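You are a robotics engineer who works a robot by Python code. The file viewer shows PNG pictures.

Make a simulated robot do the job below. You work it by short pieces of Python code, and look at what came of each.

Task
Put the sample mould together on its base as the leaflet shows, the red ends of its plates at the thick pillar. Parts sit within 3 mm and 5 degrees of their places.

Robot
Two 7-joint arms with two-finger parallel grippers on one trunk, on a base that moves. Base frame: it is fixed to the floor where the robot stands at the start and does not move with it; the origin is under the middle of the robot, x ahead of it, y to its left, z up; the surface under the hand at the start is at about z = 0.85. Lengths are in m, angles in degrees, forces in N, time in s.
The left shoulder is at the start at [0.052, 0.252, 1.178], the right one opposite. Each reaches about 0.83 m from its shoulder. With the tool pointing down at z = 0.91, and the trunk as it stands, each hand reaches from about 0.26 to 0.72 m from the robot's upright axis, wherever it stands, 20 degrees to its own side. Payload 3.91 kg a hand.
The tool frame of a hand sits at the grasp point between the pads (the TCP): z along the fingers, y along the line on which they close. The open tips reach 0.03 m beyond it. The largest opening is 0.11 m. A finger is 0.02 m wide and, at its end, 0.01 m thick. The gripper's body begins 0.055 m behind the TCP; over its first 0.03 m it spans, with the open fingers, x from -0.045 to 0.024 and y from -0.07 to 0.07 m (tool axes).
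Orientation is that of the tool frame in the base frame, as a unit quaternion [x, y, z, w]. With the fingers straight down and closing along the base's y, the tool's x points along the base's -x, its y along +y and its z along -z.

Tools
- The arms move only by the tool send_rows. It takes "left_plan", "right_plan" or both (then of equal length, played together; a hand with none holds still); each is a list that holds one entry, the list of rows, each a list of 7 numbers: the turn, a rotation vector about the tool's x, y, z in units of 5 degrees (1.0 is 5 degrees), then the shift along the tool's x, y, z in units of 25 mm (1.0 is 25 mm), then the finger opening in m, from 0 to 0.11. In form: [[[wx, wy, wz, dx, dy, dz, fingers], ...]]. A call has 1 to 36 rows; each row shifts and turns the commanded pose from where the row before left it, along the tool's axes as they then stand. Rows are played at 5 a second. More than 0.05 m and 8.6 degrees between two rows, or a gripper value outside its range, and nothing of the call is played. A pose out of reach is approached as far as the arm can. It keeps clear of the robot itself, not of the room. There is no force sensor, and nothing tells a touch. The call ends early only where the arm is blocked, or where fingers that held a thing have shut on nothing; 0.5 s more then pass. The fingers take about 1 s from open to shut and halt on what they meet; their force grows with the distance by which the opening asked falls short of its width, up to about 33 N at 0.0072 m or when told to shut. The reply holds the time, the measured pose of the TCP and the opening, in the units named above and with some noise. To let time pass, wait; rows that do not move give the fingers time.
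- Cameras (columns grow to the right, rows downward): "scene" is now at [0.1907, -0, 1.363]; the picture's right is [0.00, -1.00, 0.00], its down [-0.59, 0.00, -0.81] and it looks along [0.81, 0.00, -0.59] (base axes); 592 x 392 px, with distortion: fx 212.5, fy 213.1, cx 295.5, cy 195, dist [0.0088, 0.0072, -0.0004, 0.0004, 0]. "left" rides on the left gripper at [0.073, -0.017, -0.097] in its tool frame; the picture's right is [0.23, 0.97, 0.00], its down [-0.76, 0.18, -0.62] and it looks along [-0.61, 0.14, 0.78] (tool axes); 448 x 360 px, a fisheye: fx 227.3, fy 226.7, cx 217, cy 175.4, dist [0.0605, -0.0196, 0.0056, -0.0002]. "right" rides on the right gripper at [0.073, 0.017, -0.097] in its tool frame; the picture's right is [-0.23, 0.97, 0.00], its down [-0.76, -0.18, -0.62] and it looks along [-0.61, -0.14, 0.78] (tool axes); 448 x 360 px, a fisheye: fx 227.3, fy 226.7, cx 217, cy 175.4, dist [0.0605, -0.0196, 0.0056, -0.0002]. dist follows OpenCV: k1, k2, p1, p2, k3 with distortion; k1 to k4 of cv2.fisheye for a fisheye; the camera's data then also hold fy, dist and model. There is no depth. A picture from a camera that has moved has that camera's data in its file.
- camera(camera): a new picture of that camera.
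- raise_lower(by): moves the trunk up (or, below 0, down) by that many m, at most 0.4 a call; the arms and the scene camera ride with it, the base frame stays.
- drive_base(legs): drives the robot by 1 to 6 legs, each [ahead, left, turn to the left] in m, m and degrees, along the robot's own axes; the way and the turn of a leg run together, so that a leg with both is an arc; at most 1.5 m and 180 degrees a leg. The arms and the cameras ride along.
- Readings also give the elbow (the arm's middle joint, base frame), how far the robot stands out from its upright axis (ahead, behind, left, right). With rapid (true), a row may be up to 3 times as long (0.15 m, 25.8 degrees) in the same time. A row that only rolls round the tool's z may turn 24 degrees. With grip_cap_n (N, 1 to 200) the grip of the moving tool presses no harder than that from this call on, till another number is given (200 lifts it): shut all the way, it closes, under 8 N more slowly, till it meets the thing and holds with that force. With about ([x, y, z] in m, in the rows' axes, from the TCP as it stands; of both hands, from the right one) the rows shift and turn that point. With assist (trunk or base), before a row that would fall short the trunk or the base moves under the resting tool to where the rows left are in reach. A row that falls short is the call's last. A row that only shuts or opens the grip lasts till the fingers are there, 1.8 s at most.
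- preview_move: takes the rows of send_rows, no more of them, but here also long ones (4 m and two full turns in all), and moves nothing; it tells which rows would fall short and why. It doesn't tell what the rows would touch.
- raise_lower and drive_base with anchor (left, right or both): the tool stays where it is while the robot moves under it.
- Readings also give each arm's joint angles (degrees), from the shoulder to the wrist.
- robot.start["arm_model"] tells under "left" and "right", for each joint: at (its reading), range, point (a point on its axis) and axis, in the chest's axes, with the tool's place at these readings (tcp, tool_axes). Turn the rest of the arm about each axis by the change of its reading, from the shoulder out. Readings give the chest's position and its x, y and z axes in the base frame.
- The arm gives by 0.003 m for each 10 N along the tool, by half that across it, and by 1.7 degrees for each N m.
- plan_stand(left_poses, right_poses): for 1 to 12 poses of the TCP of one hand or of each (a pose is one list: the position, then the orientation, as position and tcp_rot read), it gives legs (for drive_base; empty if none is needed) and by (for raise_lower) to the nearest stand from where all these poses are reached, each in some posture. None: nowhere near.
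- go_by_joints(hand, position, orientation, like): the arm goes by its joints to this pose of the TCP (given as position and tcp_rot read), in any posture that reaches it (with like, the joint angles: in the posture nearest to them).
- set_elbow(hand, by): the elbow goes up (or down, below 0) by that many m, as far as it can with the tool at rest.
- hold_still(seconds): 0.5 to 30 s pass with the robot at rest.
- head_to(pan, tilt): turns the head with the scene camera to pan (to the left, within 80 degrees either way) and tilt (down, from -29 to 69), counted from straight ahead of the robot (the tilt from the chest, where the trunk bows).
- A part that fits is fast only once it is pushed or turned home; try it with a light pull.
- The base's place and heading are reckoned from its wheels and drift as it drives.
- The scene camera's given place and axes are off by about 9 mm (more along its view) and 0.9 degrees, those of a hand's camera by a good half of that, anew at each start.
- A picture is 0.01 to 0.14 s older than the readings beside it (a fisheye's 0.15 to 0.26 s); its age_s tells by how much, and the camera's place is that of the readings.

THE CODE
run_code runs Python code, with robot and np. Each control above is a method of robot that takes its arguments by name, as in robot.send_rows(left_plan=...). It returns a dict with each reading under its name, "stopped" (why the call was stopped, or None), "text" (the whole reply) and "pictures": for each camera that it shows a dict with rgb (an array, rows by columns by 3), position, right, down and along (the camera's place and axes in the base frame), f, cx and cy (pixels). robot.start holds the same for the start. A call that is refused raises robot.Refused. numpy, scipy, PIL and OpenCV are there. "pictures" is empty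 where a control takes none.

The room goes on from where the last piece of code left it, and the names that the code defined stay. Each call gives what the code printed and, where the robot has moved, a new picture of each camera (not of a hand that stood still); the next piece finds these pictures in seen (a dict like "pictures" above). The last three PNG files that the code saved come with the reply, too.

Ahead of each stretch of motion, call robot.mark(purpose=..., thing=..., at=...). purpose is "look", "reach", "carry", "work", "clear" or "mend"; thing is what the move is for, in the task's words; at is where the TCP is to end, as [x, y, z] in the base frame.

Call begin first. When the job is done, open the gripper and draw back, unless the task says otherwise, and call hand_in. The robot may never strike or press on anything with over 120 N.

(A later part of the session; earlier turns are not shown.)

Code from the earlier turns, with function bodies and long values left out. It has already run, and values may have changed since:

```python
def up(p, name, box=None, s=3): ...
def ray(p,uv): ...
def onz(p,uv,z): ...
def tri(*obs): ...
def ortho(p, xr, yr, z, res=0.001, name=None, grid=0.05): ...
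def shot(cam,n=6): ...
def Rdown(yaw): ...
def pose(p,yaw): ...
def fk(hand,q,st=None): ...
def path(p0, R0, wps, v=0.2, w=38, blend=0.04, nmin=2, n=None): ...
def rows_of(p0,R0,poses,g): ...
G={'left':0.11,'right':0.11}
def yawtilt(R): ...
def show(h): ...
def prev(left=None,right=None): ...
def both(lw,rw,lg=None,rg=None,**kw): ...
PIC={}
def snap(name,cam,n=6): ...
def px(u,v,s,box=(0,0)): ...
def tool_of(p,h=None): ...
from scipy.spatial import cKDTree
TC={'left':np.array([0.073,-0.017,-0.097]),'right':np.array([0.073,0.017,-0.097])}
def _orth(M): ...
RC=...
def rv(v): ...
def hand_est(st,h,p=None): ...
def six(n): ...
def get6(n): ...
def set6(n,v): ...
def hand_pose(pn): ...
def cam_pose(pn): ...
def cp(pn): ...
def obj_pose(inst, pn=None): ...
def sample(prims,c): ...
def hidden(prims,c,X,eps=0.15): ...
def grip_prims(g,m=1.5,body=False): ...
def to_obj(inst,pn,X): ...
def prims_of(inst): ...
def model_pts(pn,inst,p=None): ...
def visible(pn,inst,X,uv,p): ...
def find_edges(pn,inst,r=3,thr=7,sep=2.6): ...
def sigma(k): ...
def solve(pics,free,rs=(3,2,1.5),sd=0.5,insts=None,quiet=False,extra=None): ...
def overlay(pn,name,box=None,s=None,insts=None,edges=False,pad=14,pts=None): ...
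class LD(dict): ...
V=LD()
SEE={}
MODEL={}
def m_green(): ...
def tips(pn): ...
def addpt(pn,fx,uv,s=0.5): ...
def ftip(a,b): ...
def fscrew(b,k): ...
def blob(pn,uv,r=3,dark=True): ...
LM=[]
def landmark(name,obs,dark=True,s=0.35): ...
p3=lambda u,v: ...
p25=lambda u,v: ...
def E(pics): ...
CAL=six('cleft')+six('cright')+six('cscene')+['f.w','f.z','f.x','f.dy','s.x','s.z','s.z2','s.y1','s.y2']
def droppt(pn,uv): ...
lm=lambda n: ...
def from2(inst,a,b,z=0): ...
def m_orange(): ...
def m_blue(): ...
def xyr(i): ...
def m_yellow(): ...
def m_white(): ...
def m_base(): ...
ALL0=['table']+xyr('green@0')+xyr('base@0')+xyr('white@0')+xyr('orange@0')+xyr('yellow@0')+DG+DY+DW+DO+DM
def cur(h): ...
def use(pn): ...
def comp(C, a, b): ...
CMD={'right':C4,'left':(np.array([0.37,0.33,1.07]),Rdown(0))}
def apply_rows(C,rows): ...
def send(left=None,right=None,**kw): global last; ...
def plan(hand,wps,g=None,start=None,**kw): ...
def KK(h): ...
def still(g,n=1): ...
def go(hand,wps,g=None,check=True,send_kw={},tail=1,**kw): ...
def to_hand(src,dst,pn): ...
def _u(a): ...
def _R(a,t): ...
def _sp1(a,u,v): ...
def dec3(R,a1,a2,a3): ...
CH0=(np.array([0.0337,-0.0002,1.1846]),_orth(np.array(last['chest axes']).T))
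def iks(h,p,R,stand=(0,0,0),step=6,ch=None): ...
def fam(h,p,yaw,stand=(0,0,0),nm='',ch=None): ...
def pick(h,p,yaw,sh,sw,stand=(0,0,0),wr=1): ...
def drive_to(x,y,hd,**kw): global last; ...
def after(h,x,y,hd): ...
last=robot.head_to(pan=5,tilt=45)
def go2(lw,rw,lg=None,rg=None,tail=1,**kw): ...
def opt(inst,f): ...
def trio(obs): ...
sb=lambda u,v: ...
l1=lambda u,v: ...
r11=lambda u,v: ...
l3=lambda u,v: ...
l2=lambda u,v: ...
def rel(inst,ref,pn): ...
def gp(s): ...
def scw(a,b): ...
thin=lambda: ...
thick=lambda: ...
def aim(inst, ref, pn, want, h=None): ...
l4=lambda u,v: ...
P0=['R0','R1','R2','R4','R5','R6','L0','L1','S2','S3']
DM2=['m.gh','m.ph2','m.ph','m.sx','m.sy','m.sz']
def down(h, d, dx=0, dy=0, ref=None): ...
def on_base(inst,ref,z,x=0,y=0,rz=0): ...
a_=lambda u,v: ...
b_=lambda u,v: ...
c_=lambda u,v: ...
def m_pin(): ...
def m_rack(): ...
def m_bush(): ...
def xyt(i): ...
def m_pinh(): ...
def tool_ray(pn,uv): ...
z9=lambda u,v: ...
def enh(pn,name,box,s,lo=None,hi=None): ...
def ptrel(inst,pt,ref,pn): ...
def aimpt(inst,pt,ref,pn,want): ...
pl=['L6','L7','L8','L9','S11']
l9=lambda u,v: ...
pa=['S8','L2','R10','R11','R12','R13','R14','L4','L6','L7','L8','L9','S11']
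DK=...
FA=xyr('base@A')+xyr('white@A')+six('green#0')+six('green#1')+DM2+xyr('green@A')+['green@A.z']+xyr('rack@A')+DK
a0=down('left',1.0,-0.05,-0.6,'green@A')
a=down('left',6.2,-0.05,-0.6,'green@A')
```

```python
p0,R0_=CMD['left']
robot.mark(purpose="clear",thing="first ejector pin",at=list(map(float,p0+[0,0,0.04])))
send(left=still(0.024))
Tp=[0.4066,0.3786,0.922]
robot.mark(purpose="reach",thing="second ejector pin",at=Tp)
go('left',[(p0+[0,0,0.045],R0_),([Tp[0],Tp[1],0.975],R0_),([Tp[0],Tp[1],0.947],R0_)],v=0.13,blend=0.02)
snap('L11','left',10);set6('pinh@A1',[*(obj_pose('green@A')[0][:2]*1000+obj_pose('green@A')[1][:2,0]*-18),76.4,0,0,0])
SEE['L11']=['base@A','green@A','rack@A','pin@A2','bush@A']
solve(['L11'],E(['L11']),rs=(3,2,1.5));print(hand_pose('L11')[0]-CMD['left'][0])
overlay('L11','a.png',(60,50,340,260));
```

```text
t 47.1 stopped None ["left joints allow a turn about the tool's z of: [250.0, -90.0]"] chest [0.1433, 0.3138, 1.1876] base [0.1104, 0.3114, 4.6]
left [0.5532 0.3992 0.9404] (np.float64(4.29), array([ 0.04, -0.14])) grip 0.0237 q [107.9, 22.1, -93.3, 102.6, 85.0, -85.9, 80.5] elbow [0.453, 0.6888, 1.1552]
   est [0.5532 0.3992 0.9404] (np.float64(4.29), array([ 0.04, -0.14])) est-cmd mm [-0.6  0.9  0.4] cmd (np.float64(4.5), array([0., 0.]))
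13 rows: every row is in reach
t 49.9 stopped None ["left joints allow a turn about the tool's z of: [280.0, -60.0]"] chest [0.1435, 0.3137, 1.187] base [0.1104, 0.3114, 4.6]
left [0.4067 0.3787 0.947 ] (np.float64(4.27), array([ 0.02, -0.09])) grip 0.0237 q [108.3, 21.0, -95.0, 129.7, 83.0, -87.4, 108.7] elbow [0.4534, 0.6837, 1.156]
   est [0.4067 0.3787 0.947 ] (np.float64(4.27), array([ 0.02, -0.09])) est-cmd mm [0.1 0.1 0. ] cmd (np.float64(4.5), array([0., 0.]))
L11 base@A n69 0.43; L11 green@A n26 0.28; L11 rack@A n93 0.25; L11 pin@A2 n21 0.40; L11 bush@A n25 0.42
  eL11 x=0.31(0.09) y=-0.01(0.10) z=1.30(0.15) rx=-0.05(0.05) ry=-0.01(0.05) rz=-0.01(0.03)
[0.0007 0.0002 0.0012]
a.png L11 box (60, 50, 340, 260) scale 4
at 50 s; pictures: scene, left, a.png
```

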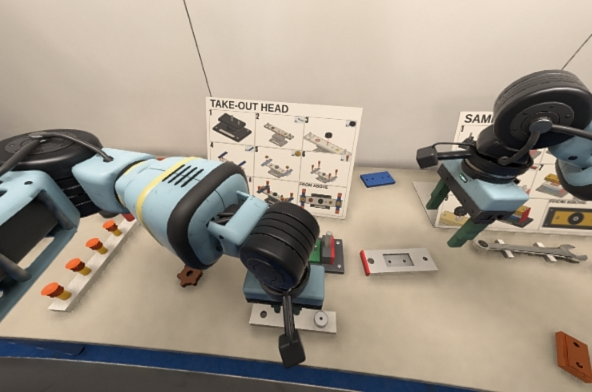

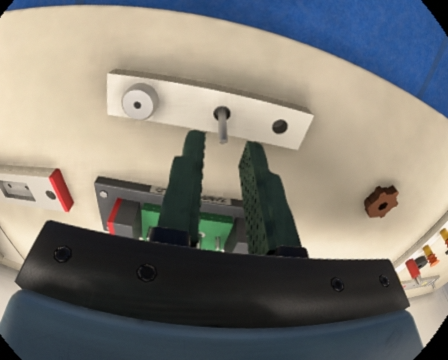

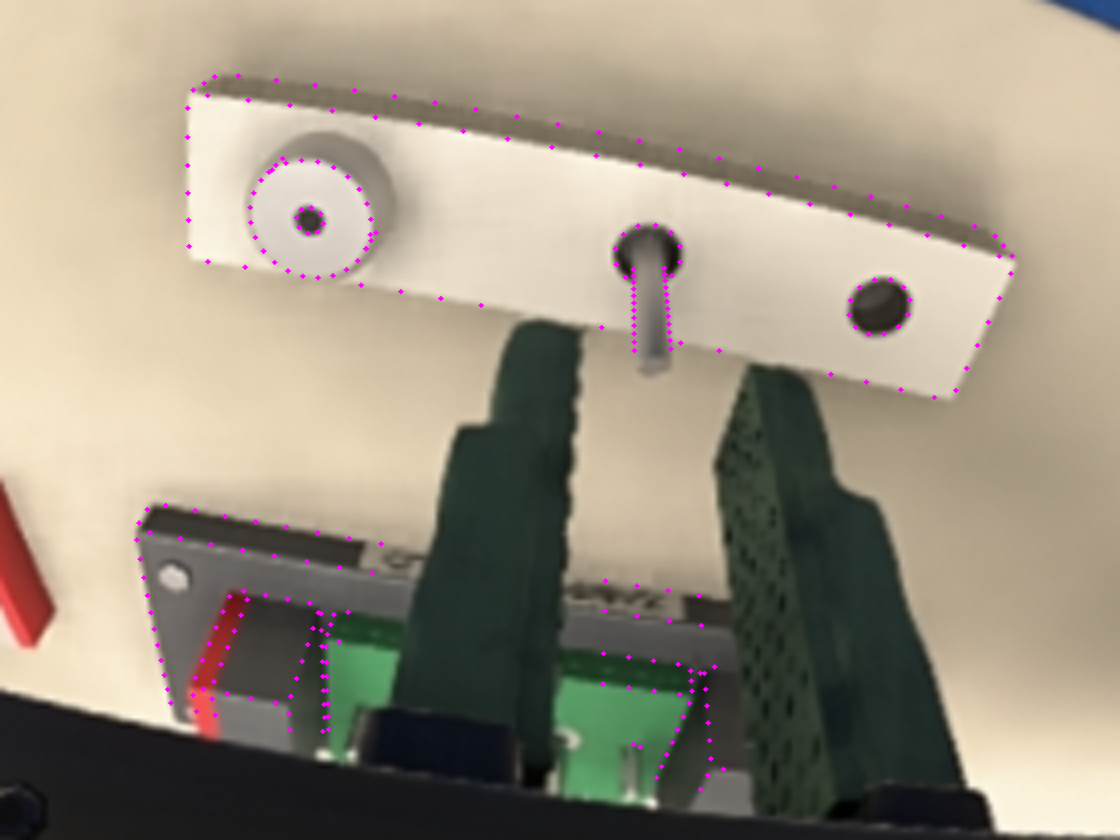

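```python
a=down('left',25.0,-0.8,-0.1)
robot.mark(purpose="reach",thing="second ejector pin",at=list(map(float,a[0])))
rows=plan('left',[a],v=0.06)+still(0.024)+still(0.0);send(left=rows)
snap('L12','left',10);SEE['L12']=['base@A','rack@A','bush@A']
solve(['L12'],E(['L12']),rs=(3,2,1.5));to_hand('pin@A2','head#2','L12');print(get6('head#2'));V['head#2.y']=0.;V['head#2.rz']=0.
assert 0.003<last['left_grip_width']<0.008
a=aimpt('head#2',[0,0,-56],'green@A','L12',[18,-0.3,V['g.H']+2.0]);p0,R0_=CMD['left']
robot.mark(purpose="carry",thing="second ejector pin",at=list(map(float,a[0])))
rows=plan('left',[(p0+[0,0,0.055],R0_),(a[0]+[0,0,0.03],a[1]),a],v=0.09,blend=0.02)+still(0.0,2)
if prev(left=rows)=='every row is in reach': send(left=rows)
snap('L13','left',10);SEE['L13']=['base@A','green@A','head#2'];PIC['L13']['occ']=['pinh@A1']
solve(['L13'],E(['L13'])+['head#2.x','head#2.y'],rs=(3,2,1.5))
print(ptrel('head#2',[0,0,-56],'green@A','L13'))
overlay('L13','a.png',(170,90,290,190),10);
```

```text
t 51.8 stopped None ["left joints allow a turn about the tool's z of: [280.0, -60.0]"] chest [0.1442, 0.3146, 1.1868] base [0.1104, 0.3114, 4.6]
left [0.4059 0.3786 0.9225] (np.float64(4.32), array([ 0.03, -0.12])) grip 0.0048 q [106.5, 20.8, -98.2, 129.0, 79.2, -85.4, 108.8] elbow [0.4548, 0.6832, 1.1415]
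   est [0.4059 0.3786 0.9225] (np.float64(4.32), array([ 0.03, -0.12])) est-cmd mm [0.1 0.1 0.5] cmd (np.float64(4.5), array([0., 0.]))
L12 base@A n40 0.54; L12 rack@A n90 0.16; L12 bush@A n24 0.48
  eL12 x=0.05(0.08) y=0.38(0.11) z=-0.68(0.13) rx=0.02(0.06) ry=0.01(0.05) rz=-0.03(0.04)
[  0.3941  -0.1373 -11.8264   0.1637   0.0275  -4.3081]
18 rows: every row is in reach
t 55.5 stopped None ["left joints allow a turn about the tool's z of: [250.0, -90.0]"] chest [0.1441, 0.3156, 1.1879] base [0.1104, 0.3114, 4.6]
left [0.5571 0.3626 0.9471] (np.float64(4.27), array([-0.  , -0.13])) grip 0.0048 q [109.2, 16.0, -93.7, 98.3, 86.5, -85.8, 82.2] elbow [0.4626, 0.6576, 1.1606]
   est [0.5571 0.3626 0.9471] (np.float64(4.27), array([-0.  , -0.13])) est-cmd mm [0.2 0.5 2.1] cmd (np.float64(4.5), array([0., 0.]))
L13 base@A n112 0.52; L13 green@A n61 0.44; L13 head#2 n24 0.24
  eL13 x=-0.06(0.09) y=-0.62(0.08) z=-1.22(0.13) rx=-0.04(0.05) ry=-0.03(0.06) rz=0.05(0.05)
  head#2 x=0.58(0.15) y=-0.36(0.10)
[18.6461 -0.234  14.5548]
a.png L13 box (170, 90, 290, 190) scale 10
at 56 s; pictures: scene, left, a.png
```

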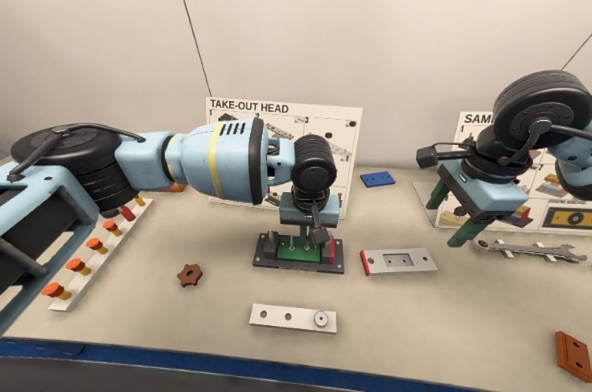

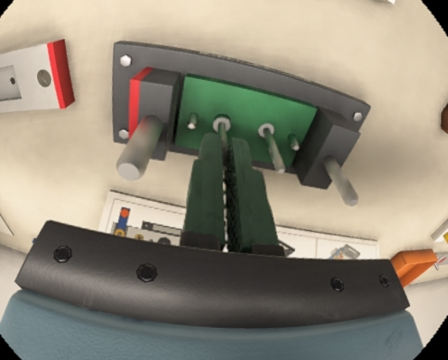

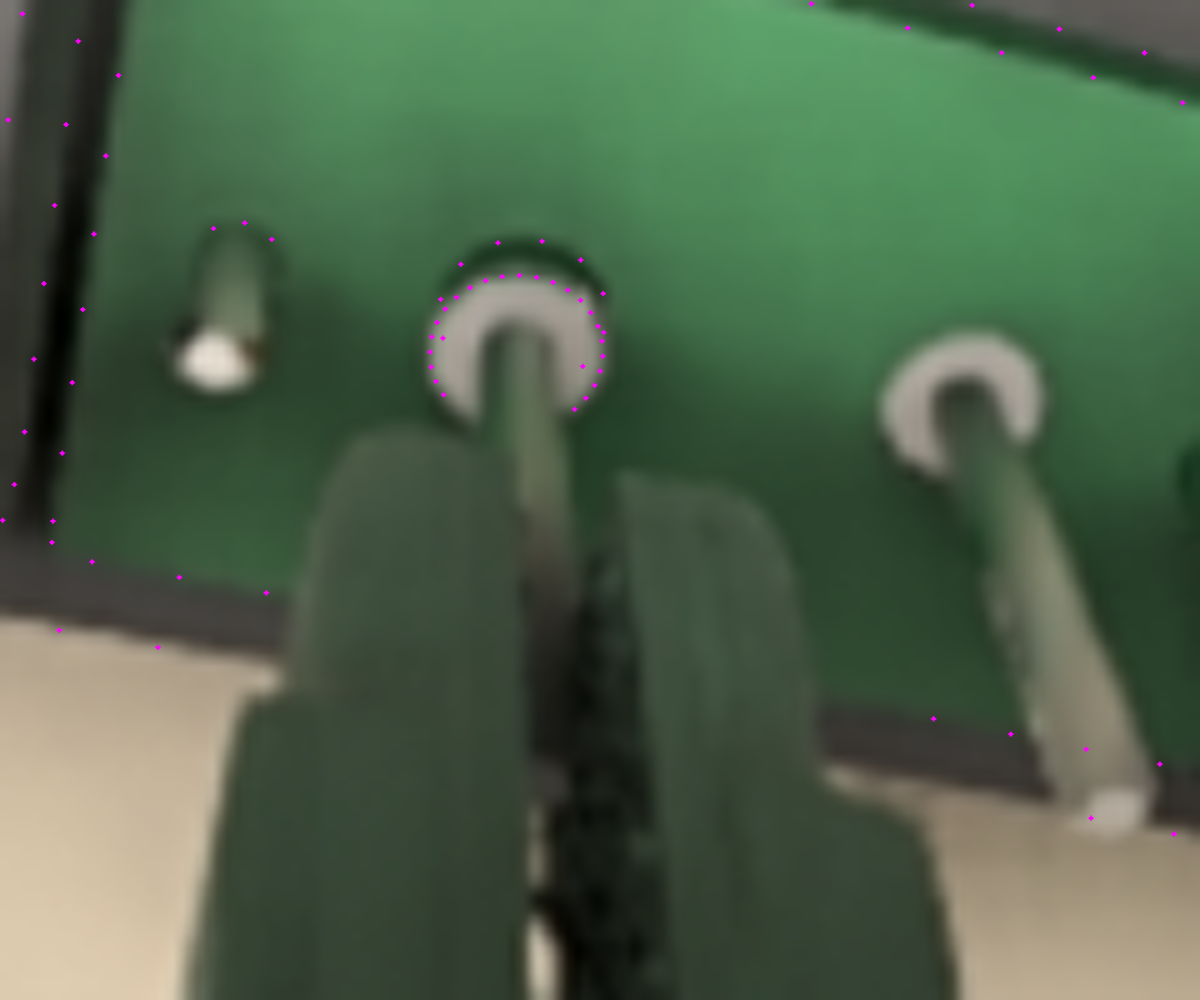

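```python
a0=down('left',1.2,-0.5,0,'green@A');a=down('left',6.8,-0.5,0,'green@A')
robot.mark(purpose="carry",thing="second ejector pin",at=list(map(float,a[0])))
go('left',[a0,a],v=0.012,tail=2)
snap('L14','left',10);SEE['L14']=['base@A','green@A'];PIC['L14']['occ']=['pinh@A1','head#2']
solve(['L14'],E(['L14']),rs=(3,2,1.5))
print(ptrel('head#2',[0,0,-56],'green@A','L14'),hand_pose('L14')[0]-hand_pose('L13')[0])
up(PIC['L14'],'a.png',(170,90,290,190),10);
```

```text
8 rows: every row is in reach
t 57.2 stopped None ["left joints allow a turn about the tool's z of: [250.0, -90.0]"] chest [0.1441, 0.3157, 1.1879] base [0.1104, 0.3114, 4.6]
left [0.5571 0.3628 0.9392] (np.float64(4.28), array([ 0.11, -0.02])) grip 0.0048 q [108.5, 15.9, -94.2, 98.2, 85.6, -85.3, 82.3] elbow [0.4627, 0.6563, 1.1577]
   est [0.5571 0.3628 0.9392] (np.float64(4.28), array([ 0.11, -0.02])) est-cmd mm [0.2 0.3 0.9] cmd (np.float64(4.5), array([0., 0.]))
L14 base@A n138 0.54; L14 green@A n59 0.31
  eL14 x=0.01(0.08) y=-0.61(0.07) z=-0.88(0.12) rx=-0.04(0.05) ry=-0.04(0.06) rz=0.05(0.04)
[18.3471 -0.2755  6.6102] [-0.0001  0.0002 -0.0079]
at 57 s; pictures: scene, left, a.png
```

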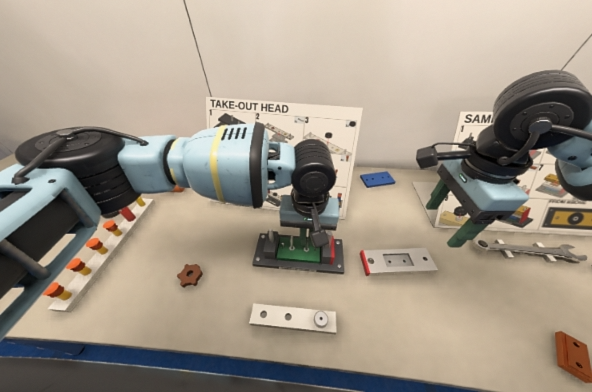

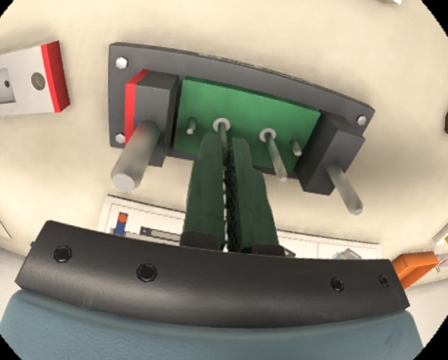

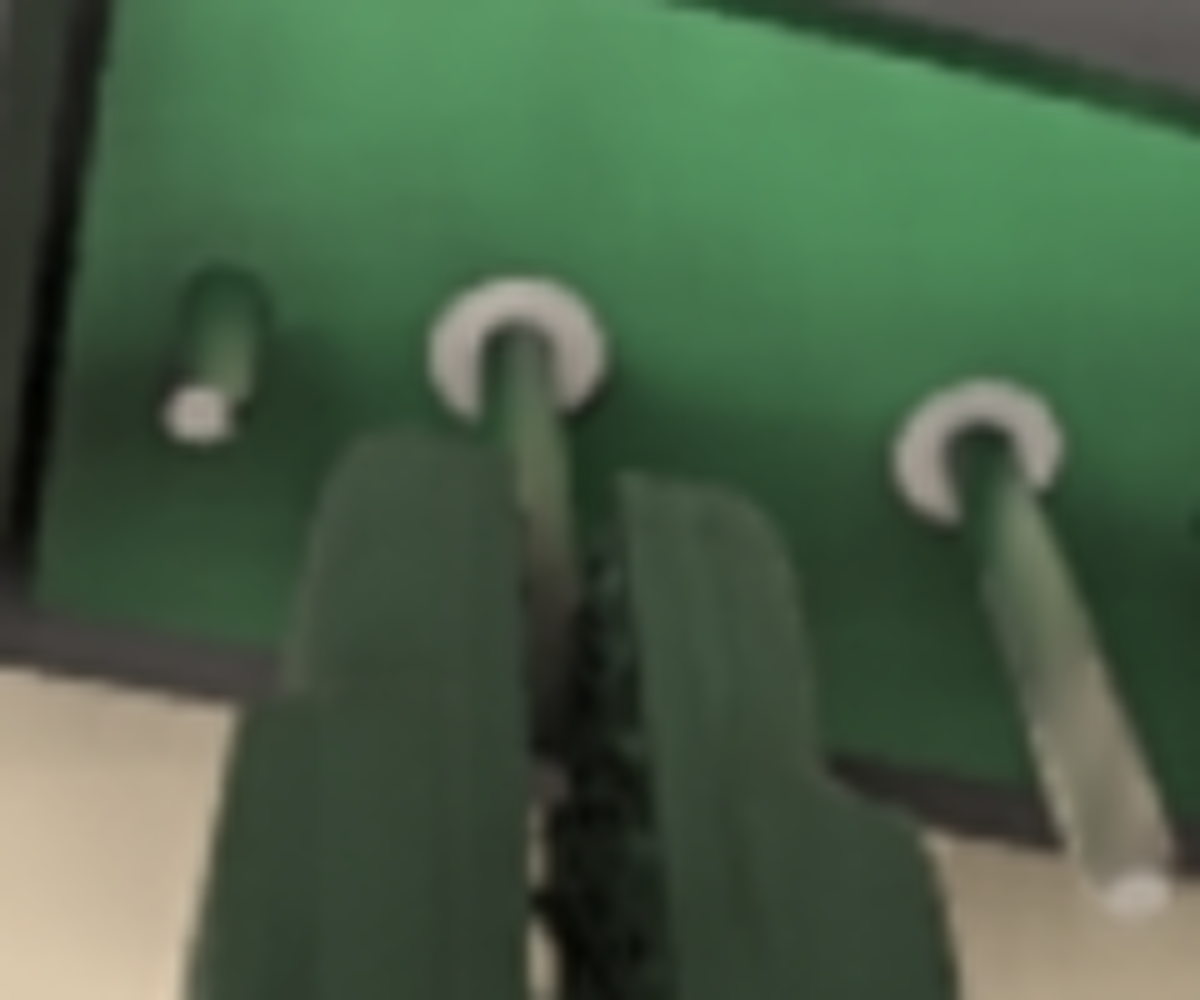

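```python
p0,R0_=CMD['left'];Tp=[0.41,0.61,1.03]
robot.mark(purpose="clear",thing="second ejector pin",at=Tp)
G['left']=0.02
rows=still(0.02)+plan('left',[(p0+[0,0,0.065],R0_),(Tp,Rdown(-15))],v=0.15,blend=0.02)+still(0.02)
if prev(left=rows)=='every row is in reach': send(left=rows)
snap('L15','left',10);snap('S13','scene',10)
up(PIC['L15'],'a.png',(0,90,180,250),6);up(PIC['S13'],'b.png',(190,85,520,285),4);up(PIC['R15'],'c.png',(290,10,448,260),4)
```

```text
17 rows: every row is in reach
t 61.0 stopped None ["left joints allow a turn about the tool's z of: [220.0, -120.0]"] chest [0.1428, 0.3139, 1.1853] base [0.1104, 0.3114, 4.6]
left [0.4074 0.6104 1.0296] (np.float64(-15.0), array([ 0.17, -0.41])) grip 0.0207 q [115.7, 70.2, -84.2, 140.8, 97.7, -94.4, 51.3] elbow [0.2577, 0.881, 1.1938]
   est [0.4074 0.6104 1.0296] (np.float64(-15.0), array([ 0.17, -0.41])) est-cmd mm [-2.6  0.4 -0.4] cmd (np.float64(-15.0), array([0., 0.]))
at 61 s; pictures: scene, left, a.png, b.png, c.png
```

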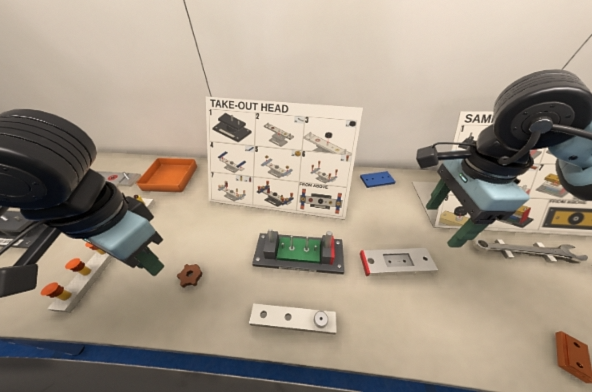

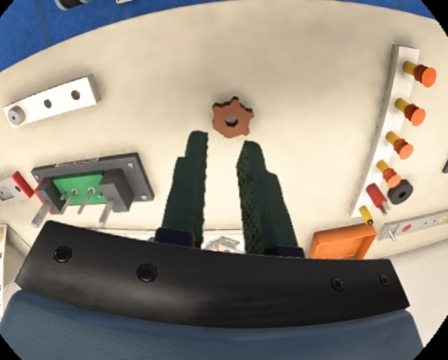

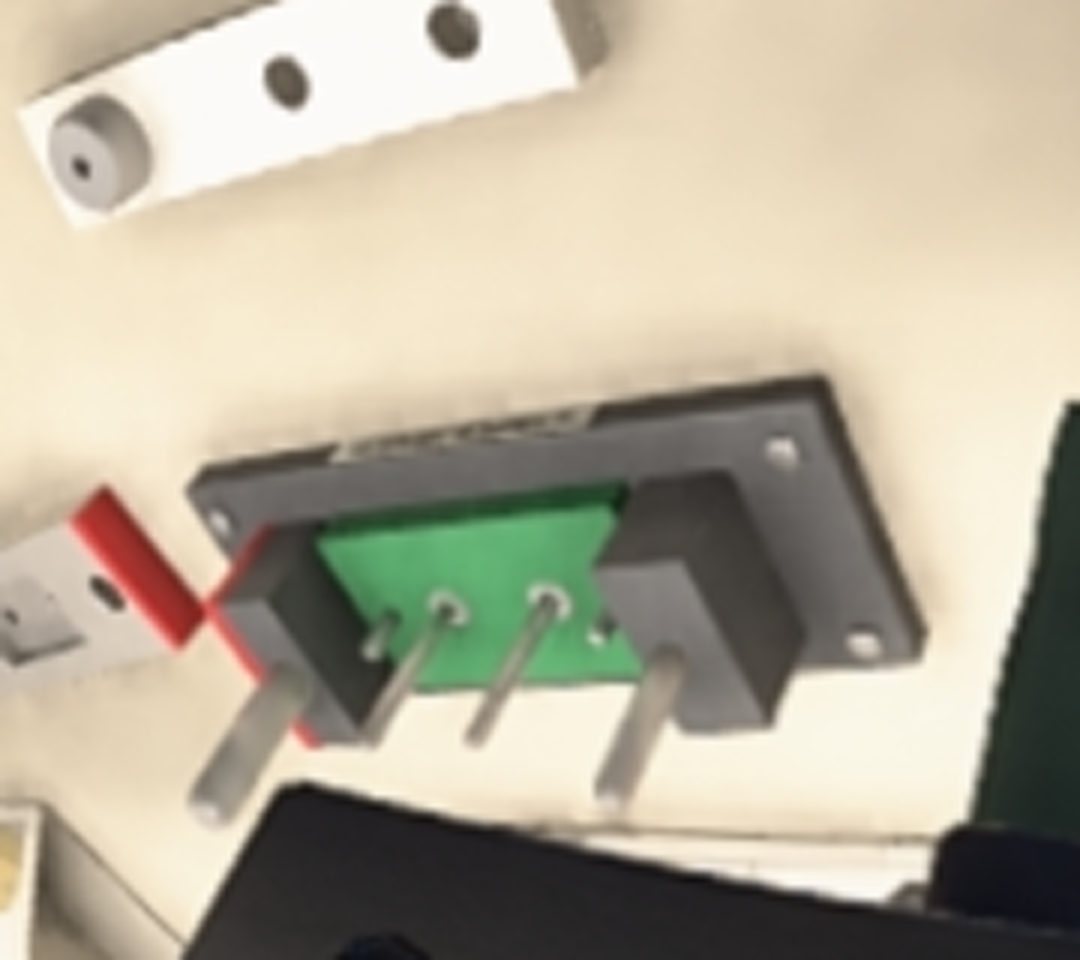

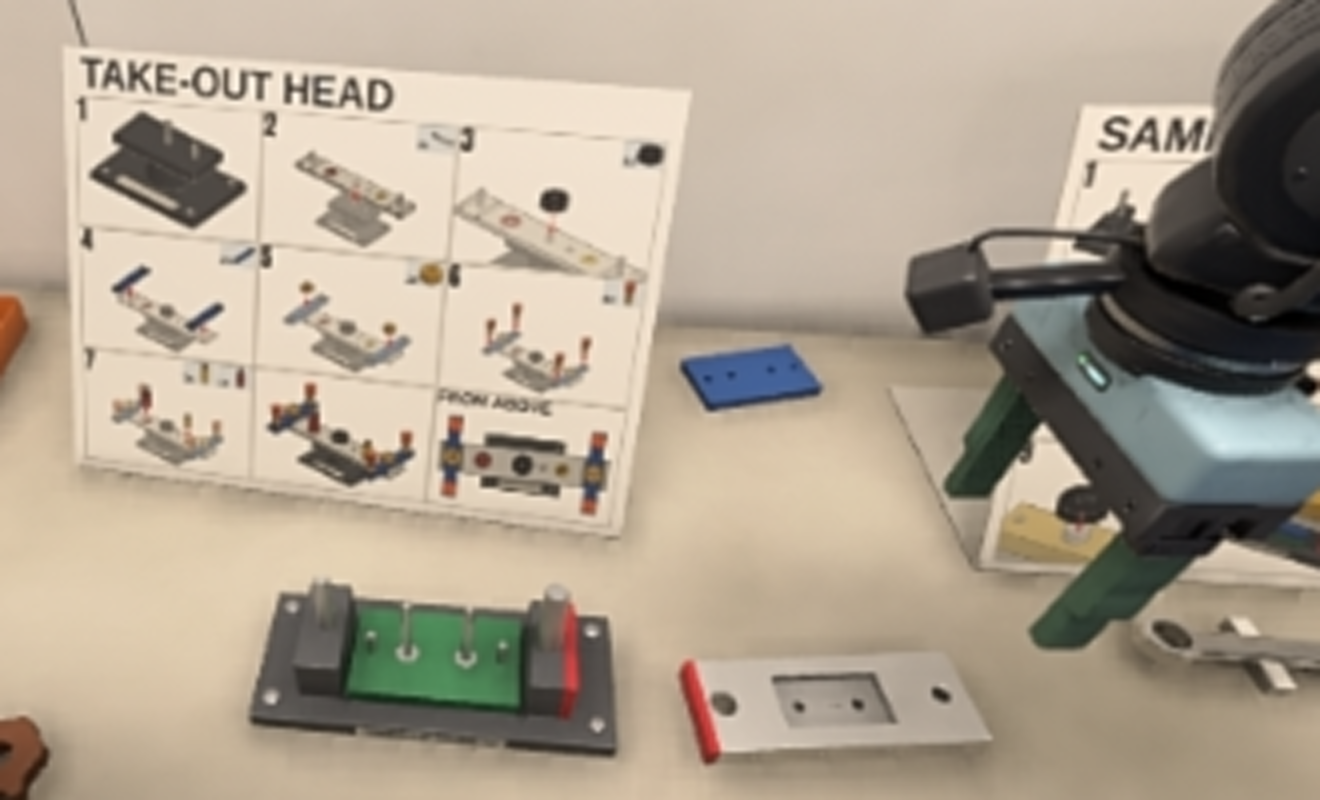

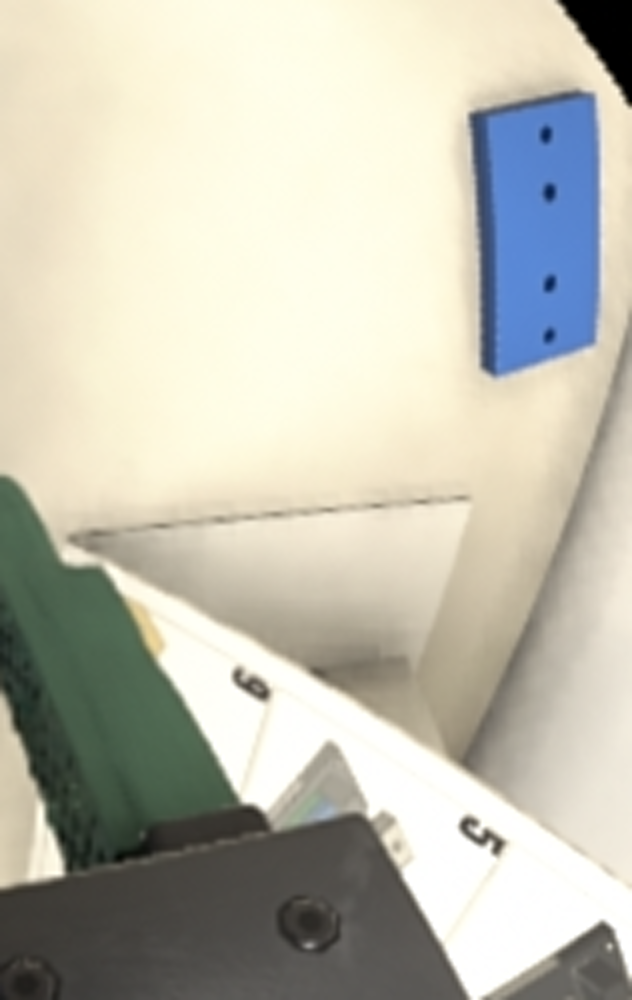

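```python
s4=lambda u,v:px(u,v,4,(190,85));r4=lambda u,v:px(u,v,4,(290,10))
def moved(pn,a,b):
    # picture of stand a, expressed in the frame of stand b
    p=cp(pn);ta,Ra=obj_pose(a);tb,Rb=obj_pose(b);M=Rb@Ra.T
    p.update(position=M@(p['position']-ta)+tb,right=M@p['right'],down=M@p['down'],along=M@p['along']);return p
s2=moved('S2','base@0','base@A');s13=cp('S13');r15=cp('R15')
for nm,o in (('TL top right',[(s13,s4(691,92)),(s2,p25(503,293))]),('TL top left',[(s13,s4(63,46)),(s2,p25(130,293))]),('TL bot right',[(s13,s4(621,536)),(s2,p25(526,534))]),('SM top left',[(s13,s4(1081,105)),(s2,p25(695,285))]),('SM bot left',[(s13,s4(978,566)),(s2,p25(714,521)),(r15,r4(66,538))]),('blue h1',[(s13,s4(708,379)),(r15,r4(546,134))]),('blue h4',[(s13,s4(794,367)),(r15,r4(549,336))])):
    print(nm,tri(*o))
print('back edge',onz(r15,[r4(600,440),r4(470,755)],0.85),onz(s13,[s4(670,328),s4(900,343)],0.85))
h=onz(r15,[r4(546,134),r4(549,336)],0.860)*1000;from2('blue@A',h[0],h[1]);V['b.L']=102.;V['b.W']=58.
SEE['R15']=['blue@A','white@A'];SEE['S13']=['blue@A','base@A','white@A']
solve(['R15','S13'],E(['R15','S13'])+xyr('blue@A')+['b.H','b.ra','b.rb'],rs=(3,2,1.5))
overlay('R15','a.png',insts=['blue@A']);overlay('R15','b.png',insts=['white@A'])
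print('pocket holes',trio([('R15','white@A',blob('R15',[212.3,48],5)),('S13','white@A',s4(798,707)),('R10','white@A',blob('R10',p3(883,70),5))]),trio([('R15','white@A',blob('R15',[220.3,76.5],5)),('S13','white@A',s4(858,705)),('R10','white@A',blob('R10',p3(906,154),5))]))
t,R=hand_pose('R15')
for uv in (s4(906,290),s4(910,257),s4(925,334),s4(990,318)):
    for y in (0.0,0.03):
        d=ray(s13,uv)[0]@R;o=(s13['position']-t)@R;print('camera housing in tool',(o+d*(y-o[1])/d[1]).round(3),end='')
    print()
```

```text
TL top right (array([0.8352, 0.2662, 1.1128]), [0.00036184986601012805, 0.0003618498660098685])
TL top left (array([0.8363, 0.6869, 1.1132]), [0.00043230111545482415, 0.0004323011154543674])
TL bot right (array([0.6856, 0.2657, 0.8548]), [0.00017186035260393907, 0.00017186035260380526])
SM top left (array([0.8531, 0.0365, 1.1128]), [0.0002376836584948981, 0.00023768365849474466])
SM bot left (array([0.6998, 0.0219, 0.8551]), [0.001100904685344999, 0.0008777223069773673, 0.0017763280166535364])
blue h1 (array([0.8643, 0.1955, 0.8612]), [0.0002600393011789063, 0.0002600393011790849])
blue h4 (array([0.8968, 0.1202, 0.858 ]), [0.0002940654601427177, 0.00029406546014273466])
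back edge [[ 0.9646  0.0757  0.85  ]
 [ 0.9799 -0.1156  0.85  ]] [[0.9448 0.2225 0.85  ]
 [0.957  0.0179 0.85  ]]
blue@A [880.426  158.1926   0.       0.       0.     -68.8226] 80.26501497810494
R15 blue@A n85 0.13; R15 white@A n76 0.30; S13 blue@A n28 0.31; S13 base@A n53 0.20; S13 white@A n97 0.19
  eR15 x=-0.06(0.21) y=0.09(0.26) z=0.29(0.35) rx=-0.01(0.06) ry=0.02(0.06) rz=0.02(0.05)
  eS13 x=-0.25(0.42) y=0.03(0.46) z=-0.08(0.44) rx=-0.01(0.04) ry=0.00(0.04) rz=0.02(0.04)
  blue@A x=880.26(0.50) y=158.42(0.35) rz=-68.93(0.28)
  b H=9.58(0.33) ra=2.84(0.23) rb=3.14(0.24)
a.png R15 box (393, 18, 448, 117) scale 10
b.png R15 box (156, 0, 268, 143) scale 6
pocket holes (array([17.86, -0.04,  9.  ]), [0.06, 0.16, 0.1]) (array([-18.23,  -0.  ,   9.48]), [0.06, 0.48, 0.18])
camera housing in tool [ 0.108  0.    -0.125]camera housing in tool [ 0.088  0.03  -0.104]
camera housing in tool [ 0.112  0.    -0.139]camera housing in tool [ 0.092  0.03  -0.119]
camera housing in tool [ 0.094  0.    -0.106]camera housing in tool [ 0.071  0.03  -0.082]
camera housing in tool [ 0.073 -0.    -0.113]camera housing in tool [ 0.049  0.03  -0.09 ]
at 61 s; pictures: a.png, b.png
```

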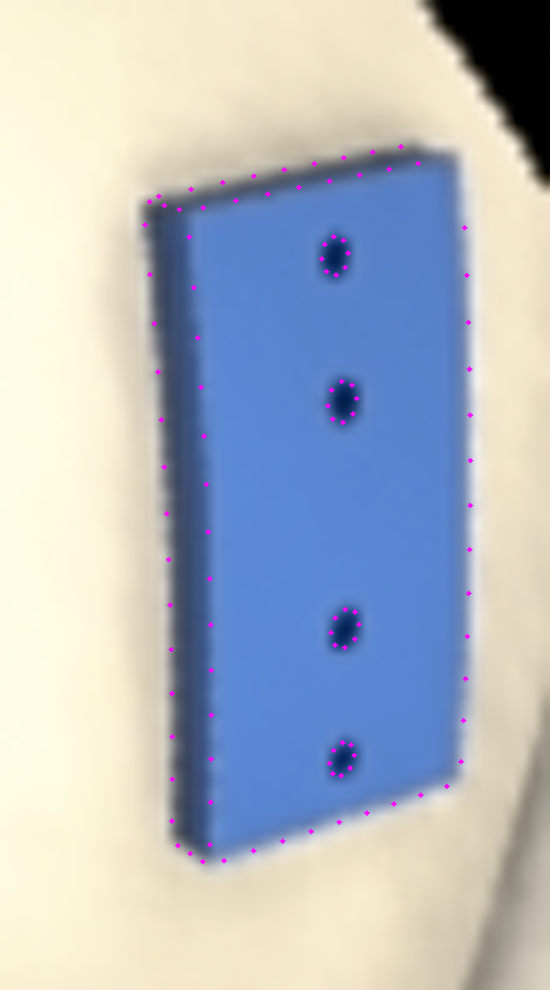

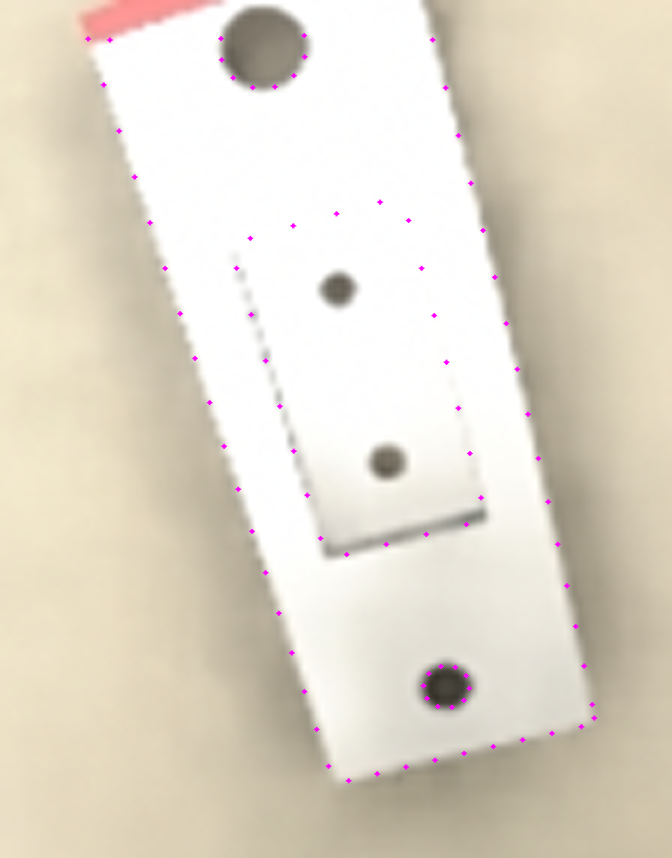

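```python
s8=cp('S8')
def vline(*obs):
    A=np.zeros((2,2));b=np.zeros(2)
    for p,uv in obs:
        d=ray(p,uv)[0][:2];d/=np.linalg.norm(d);M=np.eye(2)-np.outer(d,d);A+=M;b+=M@p['position'][:2]
    return np.linalg.solve(A,b)
print('seams',vline((s2,p25(898,0)),(s2,p25(861,275)),(s8,p25(1478,102)),(s8,p25(1318,277))),vline((s2,p25(0,60)),(s2,p25(175,290)),(s8,p25(460,0)),(s8,p25(527,240))))
r1=moved('R1','base@0','base@A');print('floor-wall',onz(r1,[p3(596,636),p3(507,735)],0.0))
print('table back corner',onz(moved('S3','base@0','base@A'),p25(995,78),0.85),onz(s2,p25(1095,397),0.85))
def boxpts(lo,hi,n=6):
    o=[]
    for ax in range(3):
        k=[i for i in range(3) if i!=ax]
        for a in (lo,hi):
            for b in (lo,hi):
                for u in np.linspace(0,1,n):
                    p=[0,0,0];p[k[0]]=a[k[0]];p[k[1]]=b[k[1]];p[ax]=lo[ax]+u*(hi[ax]-lo[ax]);o.append(p)
    return np.array(o)/1000
def cylpts(c,a,r,l0,l1,n=5):
    a=_u(a);u=_u(np.cross(a,[0.1,0.2,1]));v=np.cross(a,u);return np.array([c+a*l+r*(u*np.cos(t)+v*np.sin(t)) for l in np.linspace(l0,l1,n) for t in np.arange(20)*np.pi/10])
def arm_pts(h,t,R,elb):
    hand=np.vstack([boxpts((-26,-62,-110),(24,62,-55)),boxpts((-45,10,-110),(-26,62,-60)),boxpts((-10,-55,-55),(10,55,30))])@R.T+t
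    cam=(boxpts((-14,-14,-24),(14,14,0))@RC[h].T+TC[h]+get6('c'+h)[:3]/1000)@R.T+t
    W=t-0.19*R[:,2];f=_u(W-elb);wr=cylpts(W,np.cross(f,R[:,2]),0.04,-0.042,0.042)
    fa=np.vstack([cylpts(W,-f,0.04,0.04,0.08,3),cylpts(W,-f,0.062,0.08,0.16),cylpts(W,-f,0.05,0.16,0.31)])
    return dict(hand=hand,cam=cam,wrist=wr,fore=fa)
for pn,nm in (('S13','a.png'),('S10','b.png')):
    st=PIC[pn]['st'];t,R,pts=fk('right',st['right_joint angles'],st);ap=arm_pts('right',t,R,pts[4])
    overlay(pn,nm,(380,40,592,270) if pn=='S13' else (230,110,480,290),insts=[],pts=np.vstack(list(ap.values())))
```

```text
seams [ 0.9824 -0.2012] [0.9209 0.7212]
floor-wall [[ 1.0861 -1.4854  0.    ]
 [ 1.1244 -2.0233  0.    ]]
table back corner [[ 1.0113 -0.6578  0.85  ]] [[ 1.0025 -0.6652  0.85  ]]
a.png S13 box (380, 40, 592, 270) scale 4
b.png S10 box (230, 110, 480, 290) scale 4
at 61 s; pictures: a.png, b.png
```

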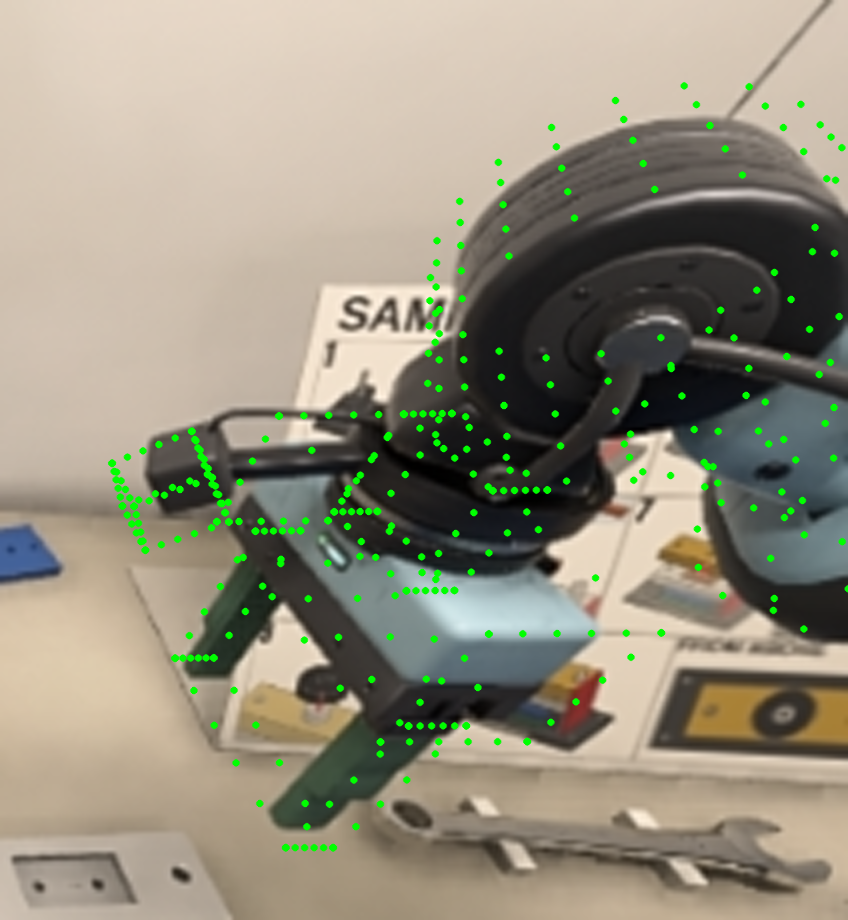

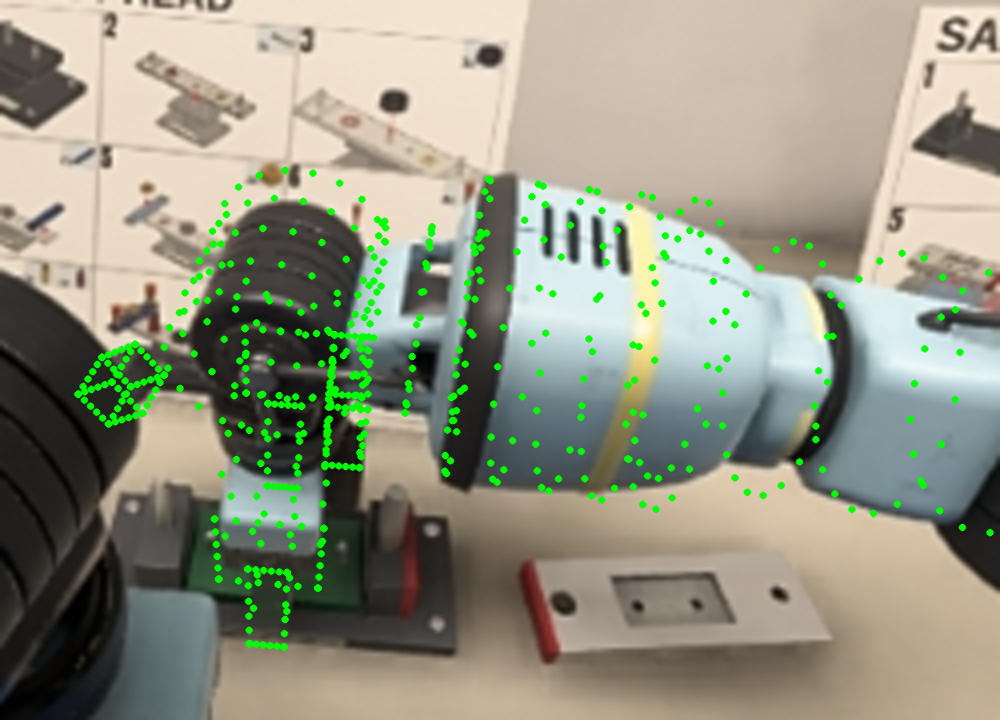

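```python
def quad(a,b,c,d,n=45):
    a,b,c,d=map(np.array,(a,b,c,d));u=np.linspace(0,1,n);return np.array([(a*(1-s)+b*s)*(1-w)+(d*(1-s)+c*s)*w for s in u for w in u])
OBS={'TL':cKDTree(quad([0.686,0.266,0.855],[0.686,0.687,0.855],[0.836,0.687,1.113],[0.835,0.266,1.113])),'SM':cKDTree(quad([0.70,0.022,0.855],[0.74,-0.396,0.855],[0.893,-0.38,1.113],[0.853,0.0365,1.113]))}
def clear(h,p,R,stand,sw):
    l=[x for x in iks(h,p,R,stand,step=6) if x[1][1]<90 and x[1][5]>0]
    if not l: return None
    x=min(l,key=lambda x:abs(x[0]-sw));B=rv([0,0,stand[2]]);st={'chest axes':(B@CH0[1]).T,'chest position':B@CH0[0]+[stand[0],stand[1],0]}
    t,Rt,pts=fk(h,x[1],st);ap=arm_pts(h,t,Rt,pts[4])
    return x[1].round(0),{o+' '+k:int(T_.query(v)[0].min()*1000) for o,T_ in OBS.items() for k,v in ap.items() if T_.query(v)[0].min()<0.05}
for stand in ((0.22,0.36,4.5),(0.22,0.40,4.5)):
    print(stand)
    for p,yw in (([0.68,0.16,1.04],-80),([0.72,0.15,1.0],-72),([0.76,0.145,0.97],-66),([0.80,0.145,0.95],-64),([0.84,0.15,0.94],-66),([0.878,0.158,0.93],-69),([0.880,0.158,0.883],-69)):
        print(p,yw,clear('right',p,Rdown(yw),stand,0))
    fam('right',[0.572,0.142,0.885],-77.5,stand,'white');fam('right',[0.572,0.142,0.885],102.5,stand,'white');fam('right',[0.557,0.38,0.93],-85.5,stand,'mould');fam('right',[0.557,0.38,0.93],94.5,stand,'mould')
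```

```text
(0.22, 0.36, 4.5)
[0.68, 0.16, 1.04] -80 (array([120.,  52., -89., 115., -83.,  94., -32.]), {})
[0.72, 0.15, 1.0] -72 (array([114.,  50., -90., 107., -89.,  91., -47.]), {})
[0.76, 0.145, 0.97] -66 (array([110.,  47., -90.,  97., -92.,  89., -59.]), {})
[0.8, 0.145, 0.95] -64 (array([108.,  42., -90.,  86., -93.,  87., -68.]), {'TL cam': 19})
[0.84, 0.15, 0.94] -66 (array([108.,  35., -90.,  73., -93.,  86., -72.]), {'TL cam': 17, 'SM fore': 35})
[0.878, 0.158, 0.93] -69 (array([107.,  28., -90.,  57., -93.,  85., -77.]), {'TL cam': 49, 'SM fore': 26})
[0.88, 0.158, 0.883] -69 (array([103.,  26., -90.,  53., -95.,  81., -78.]), {'SM fore': 18})
white right [0.572, 0.142, 0.885] -77.5 
    j2<90 j6+ swivel -36 30 best 6 [ 105.   61. -104.  135. -107.   79.  -22.] elbow [ 0.5  -0.15  1.14]
    j2<90 j6- swivel -36 30 best -12 [ 72.  60. -67. 135.  67. -95. 153.] elbow [ 0.47 -0.15  1.06]
    j2>90 j6+ swivel 12 48 best 24 [ -49.  127.   46.  135. -104.   62.  -17.] elbow [ 0.52 -0.12  1.23]
    j2>90 j6- swivel 12 48 best 18 [-56. 123.  55. 135.  75. -68. 162.] elbow [ 0.52 -0.13  1.2 ]
white right [0.572, 0.142, 0.885] 102.5 
    j2<90 j6+ swivel -36 30 best -12 [  72.   60.  -67.  135. -113.   95.  153.] elbow [ 0.47 -0.15  1.06]
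    j2<90 j6- swivel -36 30 best 6 [ 105.   61. -104.  135.   73.  -79.  -22.] elbow [ 0.5  -0.15  1.14]
    j2>90 j6+ swivel 12 48 best 18 [ -56.  123.   55.  135. -105.   68.  162.] elbow [ 0.52 -0.13  1.2 ]
    j2>90 j6- swivel 12 48 best 24 [-49. 127.  46. 135.  76. -62. -17.] elbow [ 0.52 -0.12  1.23]
mould right [0.557, 0.38, 0.93] -85.5 
    j2<90 j6+ swivel -30 84 best 12 [ 118.   14. -105.  118.  -92.   75.   14.] elbow [0.62 0.09 1.2 ]
    j2<90 j6- swivel -24 84 best 18 [ 122.   12. -110.  118.   91.  -70. -166.] elbow [0.62 0.1  1.22]
mould right [0.557, 0.38, 0.93] 94.5 
    j2<90 j6+ swivel -24 84 best 18 [ 122.   12. -110.  118.  -89.   70. -166.] elbow [0.62 0.1  1.22]
    j2<90 j6- swivel -30 84 best 12 [ 118.   14. -105.  118.   88.  -75.   14.] elbow [0.62 0.09 1.2 ]
(0.22, 0.4, 4.5)
[0.68, 0.16, 1.04] -80 (array([121.,  58., -91., 116., -83.,  94., -38.]), {})
[0.72, 0.15, 1.0] -72 (array([114.,  56., -90., 107., -89.,  91., -52.]), {})
[0.76, 0.145, 0.97] -66 (array([110.,  52., -90.,  97., -92.,  89., -64.]), {})
[0.8, 0.145, 0.95] -64 (array([108.,  46., -89.,  86., -93.,  87., -72.]), {'TL cam': 19})
[0.84, 0.15, 0.94] -66 (array([107.,  40., -89.,  73., -93.,  86., -76.]), {'TL cam': 17, 'SM fore': 40})
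[0.878, 0.158, 0.93] -69 (array([107.,  32., -90.,  58., -93.,  85., -80.]), {'TL cam': 49, 'SM fore': 30})
[0.88, 0.158, 0.883] -69 (array([102.,  30., -89.,  54., -95.,  81., -82.]), {'SM fore': 23})
white right [0.572, 0.142, 0.885] -77.5 
    j2<90 j6+ swivel -30 24 best 6 [ 102.   69. -100.  136. -108.   79.  -30.] elbow [ 0.46 -0.14  1.14]
    j2<90 j6- swivel -30 24 best -6 [ 72.  68. -67. 136.  69. -89. 147.] elbow [ 0.44 -0.14  1.09]
    j2>90 j6+ swivel 12 54 best 30 [ -39.  123.   33.  136. -103.   57.  -23.] elbow [ 0.5  -0.1   1.25]
    j2>90 j6- swivel 12 54 best 24 [-45. 119.  41. 136.  76. -62. 155.] elbow [ 0.49 -0.11  1.23]
white right [0.572, 0.142, 0.885] 102.5 
    j2<90 j6+ swivel -30 24 best -6 [  72.   68.  -67.  136. -111.   89.  147.] elbow [ 0.44 -0.14  1.09]
    j2<90 j6- swivel -30 24 best 6 [ 102.   69. -100.  136.   72.  -79.  -30.] elbow [ 0.46 -0.14  1.14]
    j2>90 j6+ swivel 12 54 best 24 [ -45.  119.   41.  136. -104.   62.  155.] elbow [ 0.49 -0.11  1.23]
    j2>90 j6- swivel 12 54 best 30 [-39. 123.  33. 136.  77. -57. -23.] elbow [ 0.5  -0.1   1.25]
mould right [0.557, 0.38, 0.93] -85.5 
    j2<90 j6+ swivel -30 78 best 12 [ 118.   21. -106.  124.  -94.   75.   13.] elbow [0.62 0.09 1.2 ]
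    j2<90 j6- swivel -18 78 best 24 [ 128.   17. -116.  124.   91.  -64. -166.] elbow [0.61 0.11 1.25]
mould right [0.557, 0.38, 0.93] 94.5 
    j2<90 j6+ swivel -18 78 best 24 [ 128.   17. -116.  124.  -89.   64. -166.] elbow [0.61 0.11 1.25]
    j2<90 j6- swivel -30 78 best 12 [ 118.   21. -106.  124.   86.  -75.   13.] elbow [0.62 0.09 1.2 ]
at 61 s; pictures: none, as the robot has not moved
```

```python
for sw in (-12,0,24,48): print(sw,clear('right',[0.880,0.158,0.883],Rdown(-69),(0.22,0.39,4.5),sw))
robot.mark(purpose="reach",thing="blue plate",at=after('right',0.22,0.39,4.6))
drive_to(0.22,0.39,4.6)
snap('R16','right');snap('L16','left');snap('S14','scene')
def carry_over(names,a,b):
    for n in names: set6(n+'@'+b,get6(n+'@'+a))
carry_over(['base','white','blue','green','rack','bush'],'A','B')
SEE['R16']=['white@B','blue@B'];SEE['L16']=['base@B'];SEE['S14']=['blue@B']
pb=['R16','L16']
solve(pb,E(pb)+xyr('white@B')+xyr('blue@B')+xyr('base@B'),rs=(4,3,2,1.5))
overlay('R16','a.png',(0,0,448,270));overlay('L16','b.png',(0,0,448,270));overlay('S14','c.png',(0,0,592,392));
```

```text
-12 (array([  96.,   28.,  -76.,   54., -105.,   87.,  -82.]), {'SM fore': 22})
0 (array([102.,  29., -89.,  54., -95.,  81., -81.]), {'SM fore': 21})
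24 (array([ 114.,   27., -116.,   54.,  -73.,   70.,  -82.]), {'SM fore': 27})
48 (array([ 123.,   20., -142.,   54.,  -49.,   60.,  -88.]), {'SM fore': 38})
time: 62.9
left_position: [0.517, 0.6878, 1.0305]
left_tcp_rot: [0.131, 0.991, -0.003, 0.002]
left_grip_width: 0.0207
left_joint angles: [115.7, 70.1, -84.2, 140.8, 97.7, -94.5, 51.4]
left_elbow: [0.3699, 0.9579, 1.191]
right_position: [0.6825, 0.1866, 1.0406]
right_tcp_rot: [0.643, 0.766, -0.001, 0.001]
right_grip_width: 0.0756
right_joint angles: [108.0, 51.2, -75.6, 114.4, -87.9, 101.3, -32.4]
right_elbow: [0.5401, -0.0824, 1.171]
trunk travel left (down, up): [-0.438, 0.076]
robot x, y, heading: [0.2181, 0.3881, 4.6]
stands out: [0.504, 0.28, 0.617, 0.564]
chest position: [0.2529, 0.3937, 1.1879]
chest axes: [[0.9225, 0.0723, -0.3792], [-0.078, 0.997, 0.0002], [0.378, 0.0294, 0.9253]]
head pan, tilt: [5.0, 45.0] None
right est-cmd [-0.   0.6  0.8] (np.float64(-80.04), array([-0.  , -0.14])) (np.float64(-80.0), array([-0., -0.]))
left est-cmd [-0.3  2.   1. ] (np.float64(-15.13), array([ 0.17, -0.3 ])) (np.float64(-15.0), array([0., 0.]))
R16 white@B n82 0.23; R16 blue@B n79 0.24; L16 base@B n77 0.33
  eR16 x=0.00(0.60) y=-0.00(0.60) z=-0.36(0.40) rx=0.01(0.07) ry=-0.01(0.06) rz=-0.00(0.07)
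  eL16 x=0.00(0.60) y=-0.00(0.60) z=-0.23(0.52) rx=0.01(0.07) ry=-0.00(0.07) rz=0.00(0.07)
  white@B x=570.78(0.68) y=142.12(0.69) rz=102.65(0.15)
  blue@B x=880.15(0.76) y=158.85(0.70) rz=-68.82(0.26)
  base@B x=556.29(0.80) y=380.32(0.83) rz=-85.57(0.17)
a.png R16 box (0, 0, 448, 270) scale 2
b.png L16 box (0, 0, 448, 270) scale 2
c.png S14 box (0, 0, 592, 392) scale 2
at 63 s; pictures: scene, right, left, a.png, b.png, c.png
```

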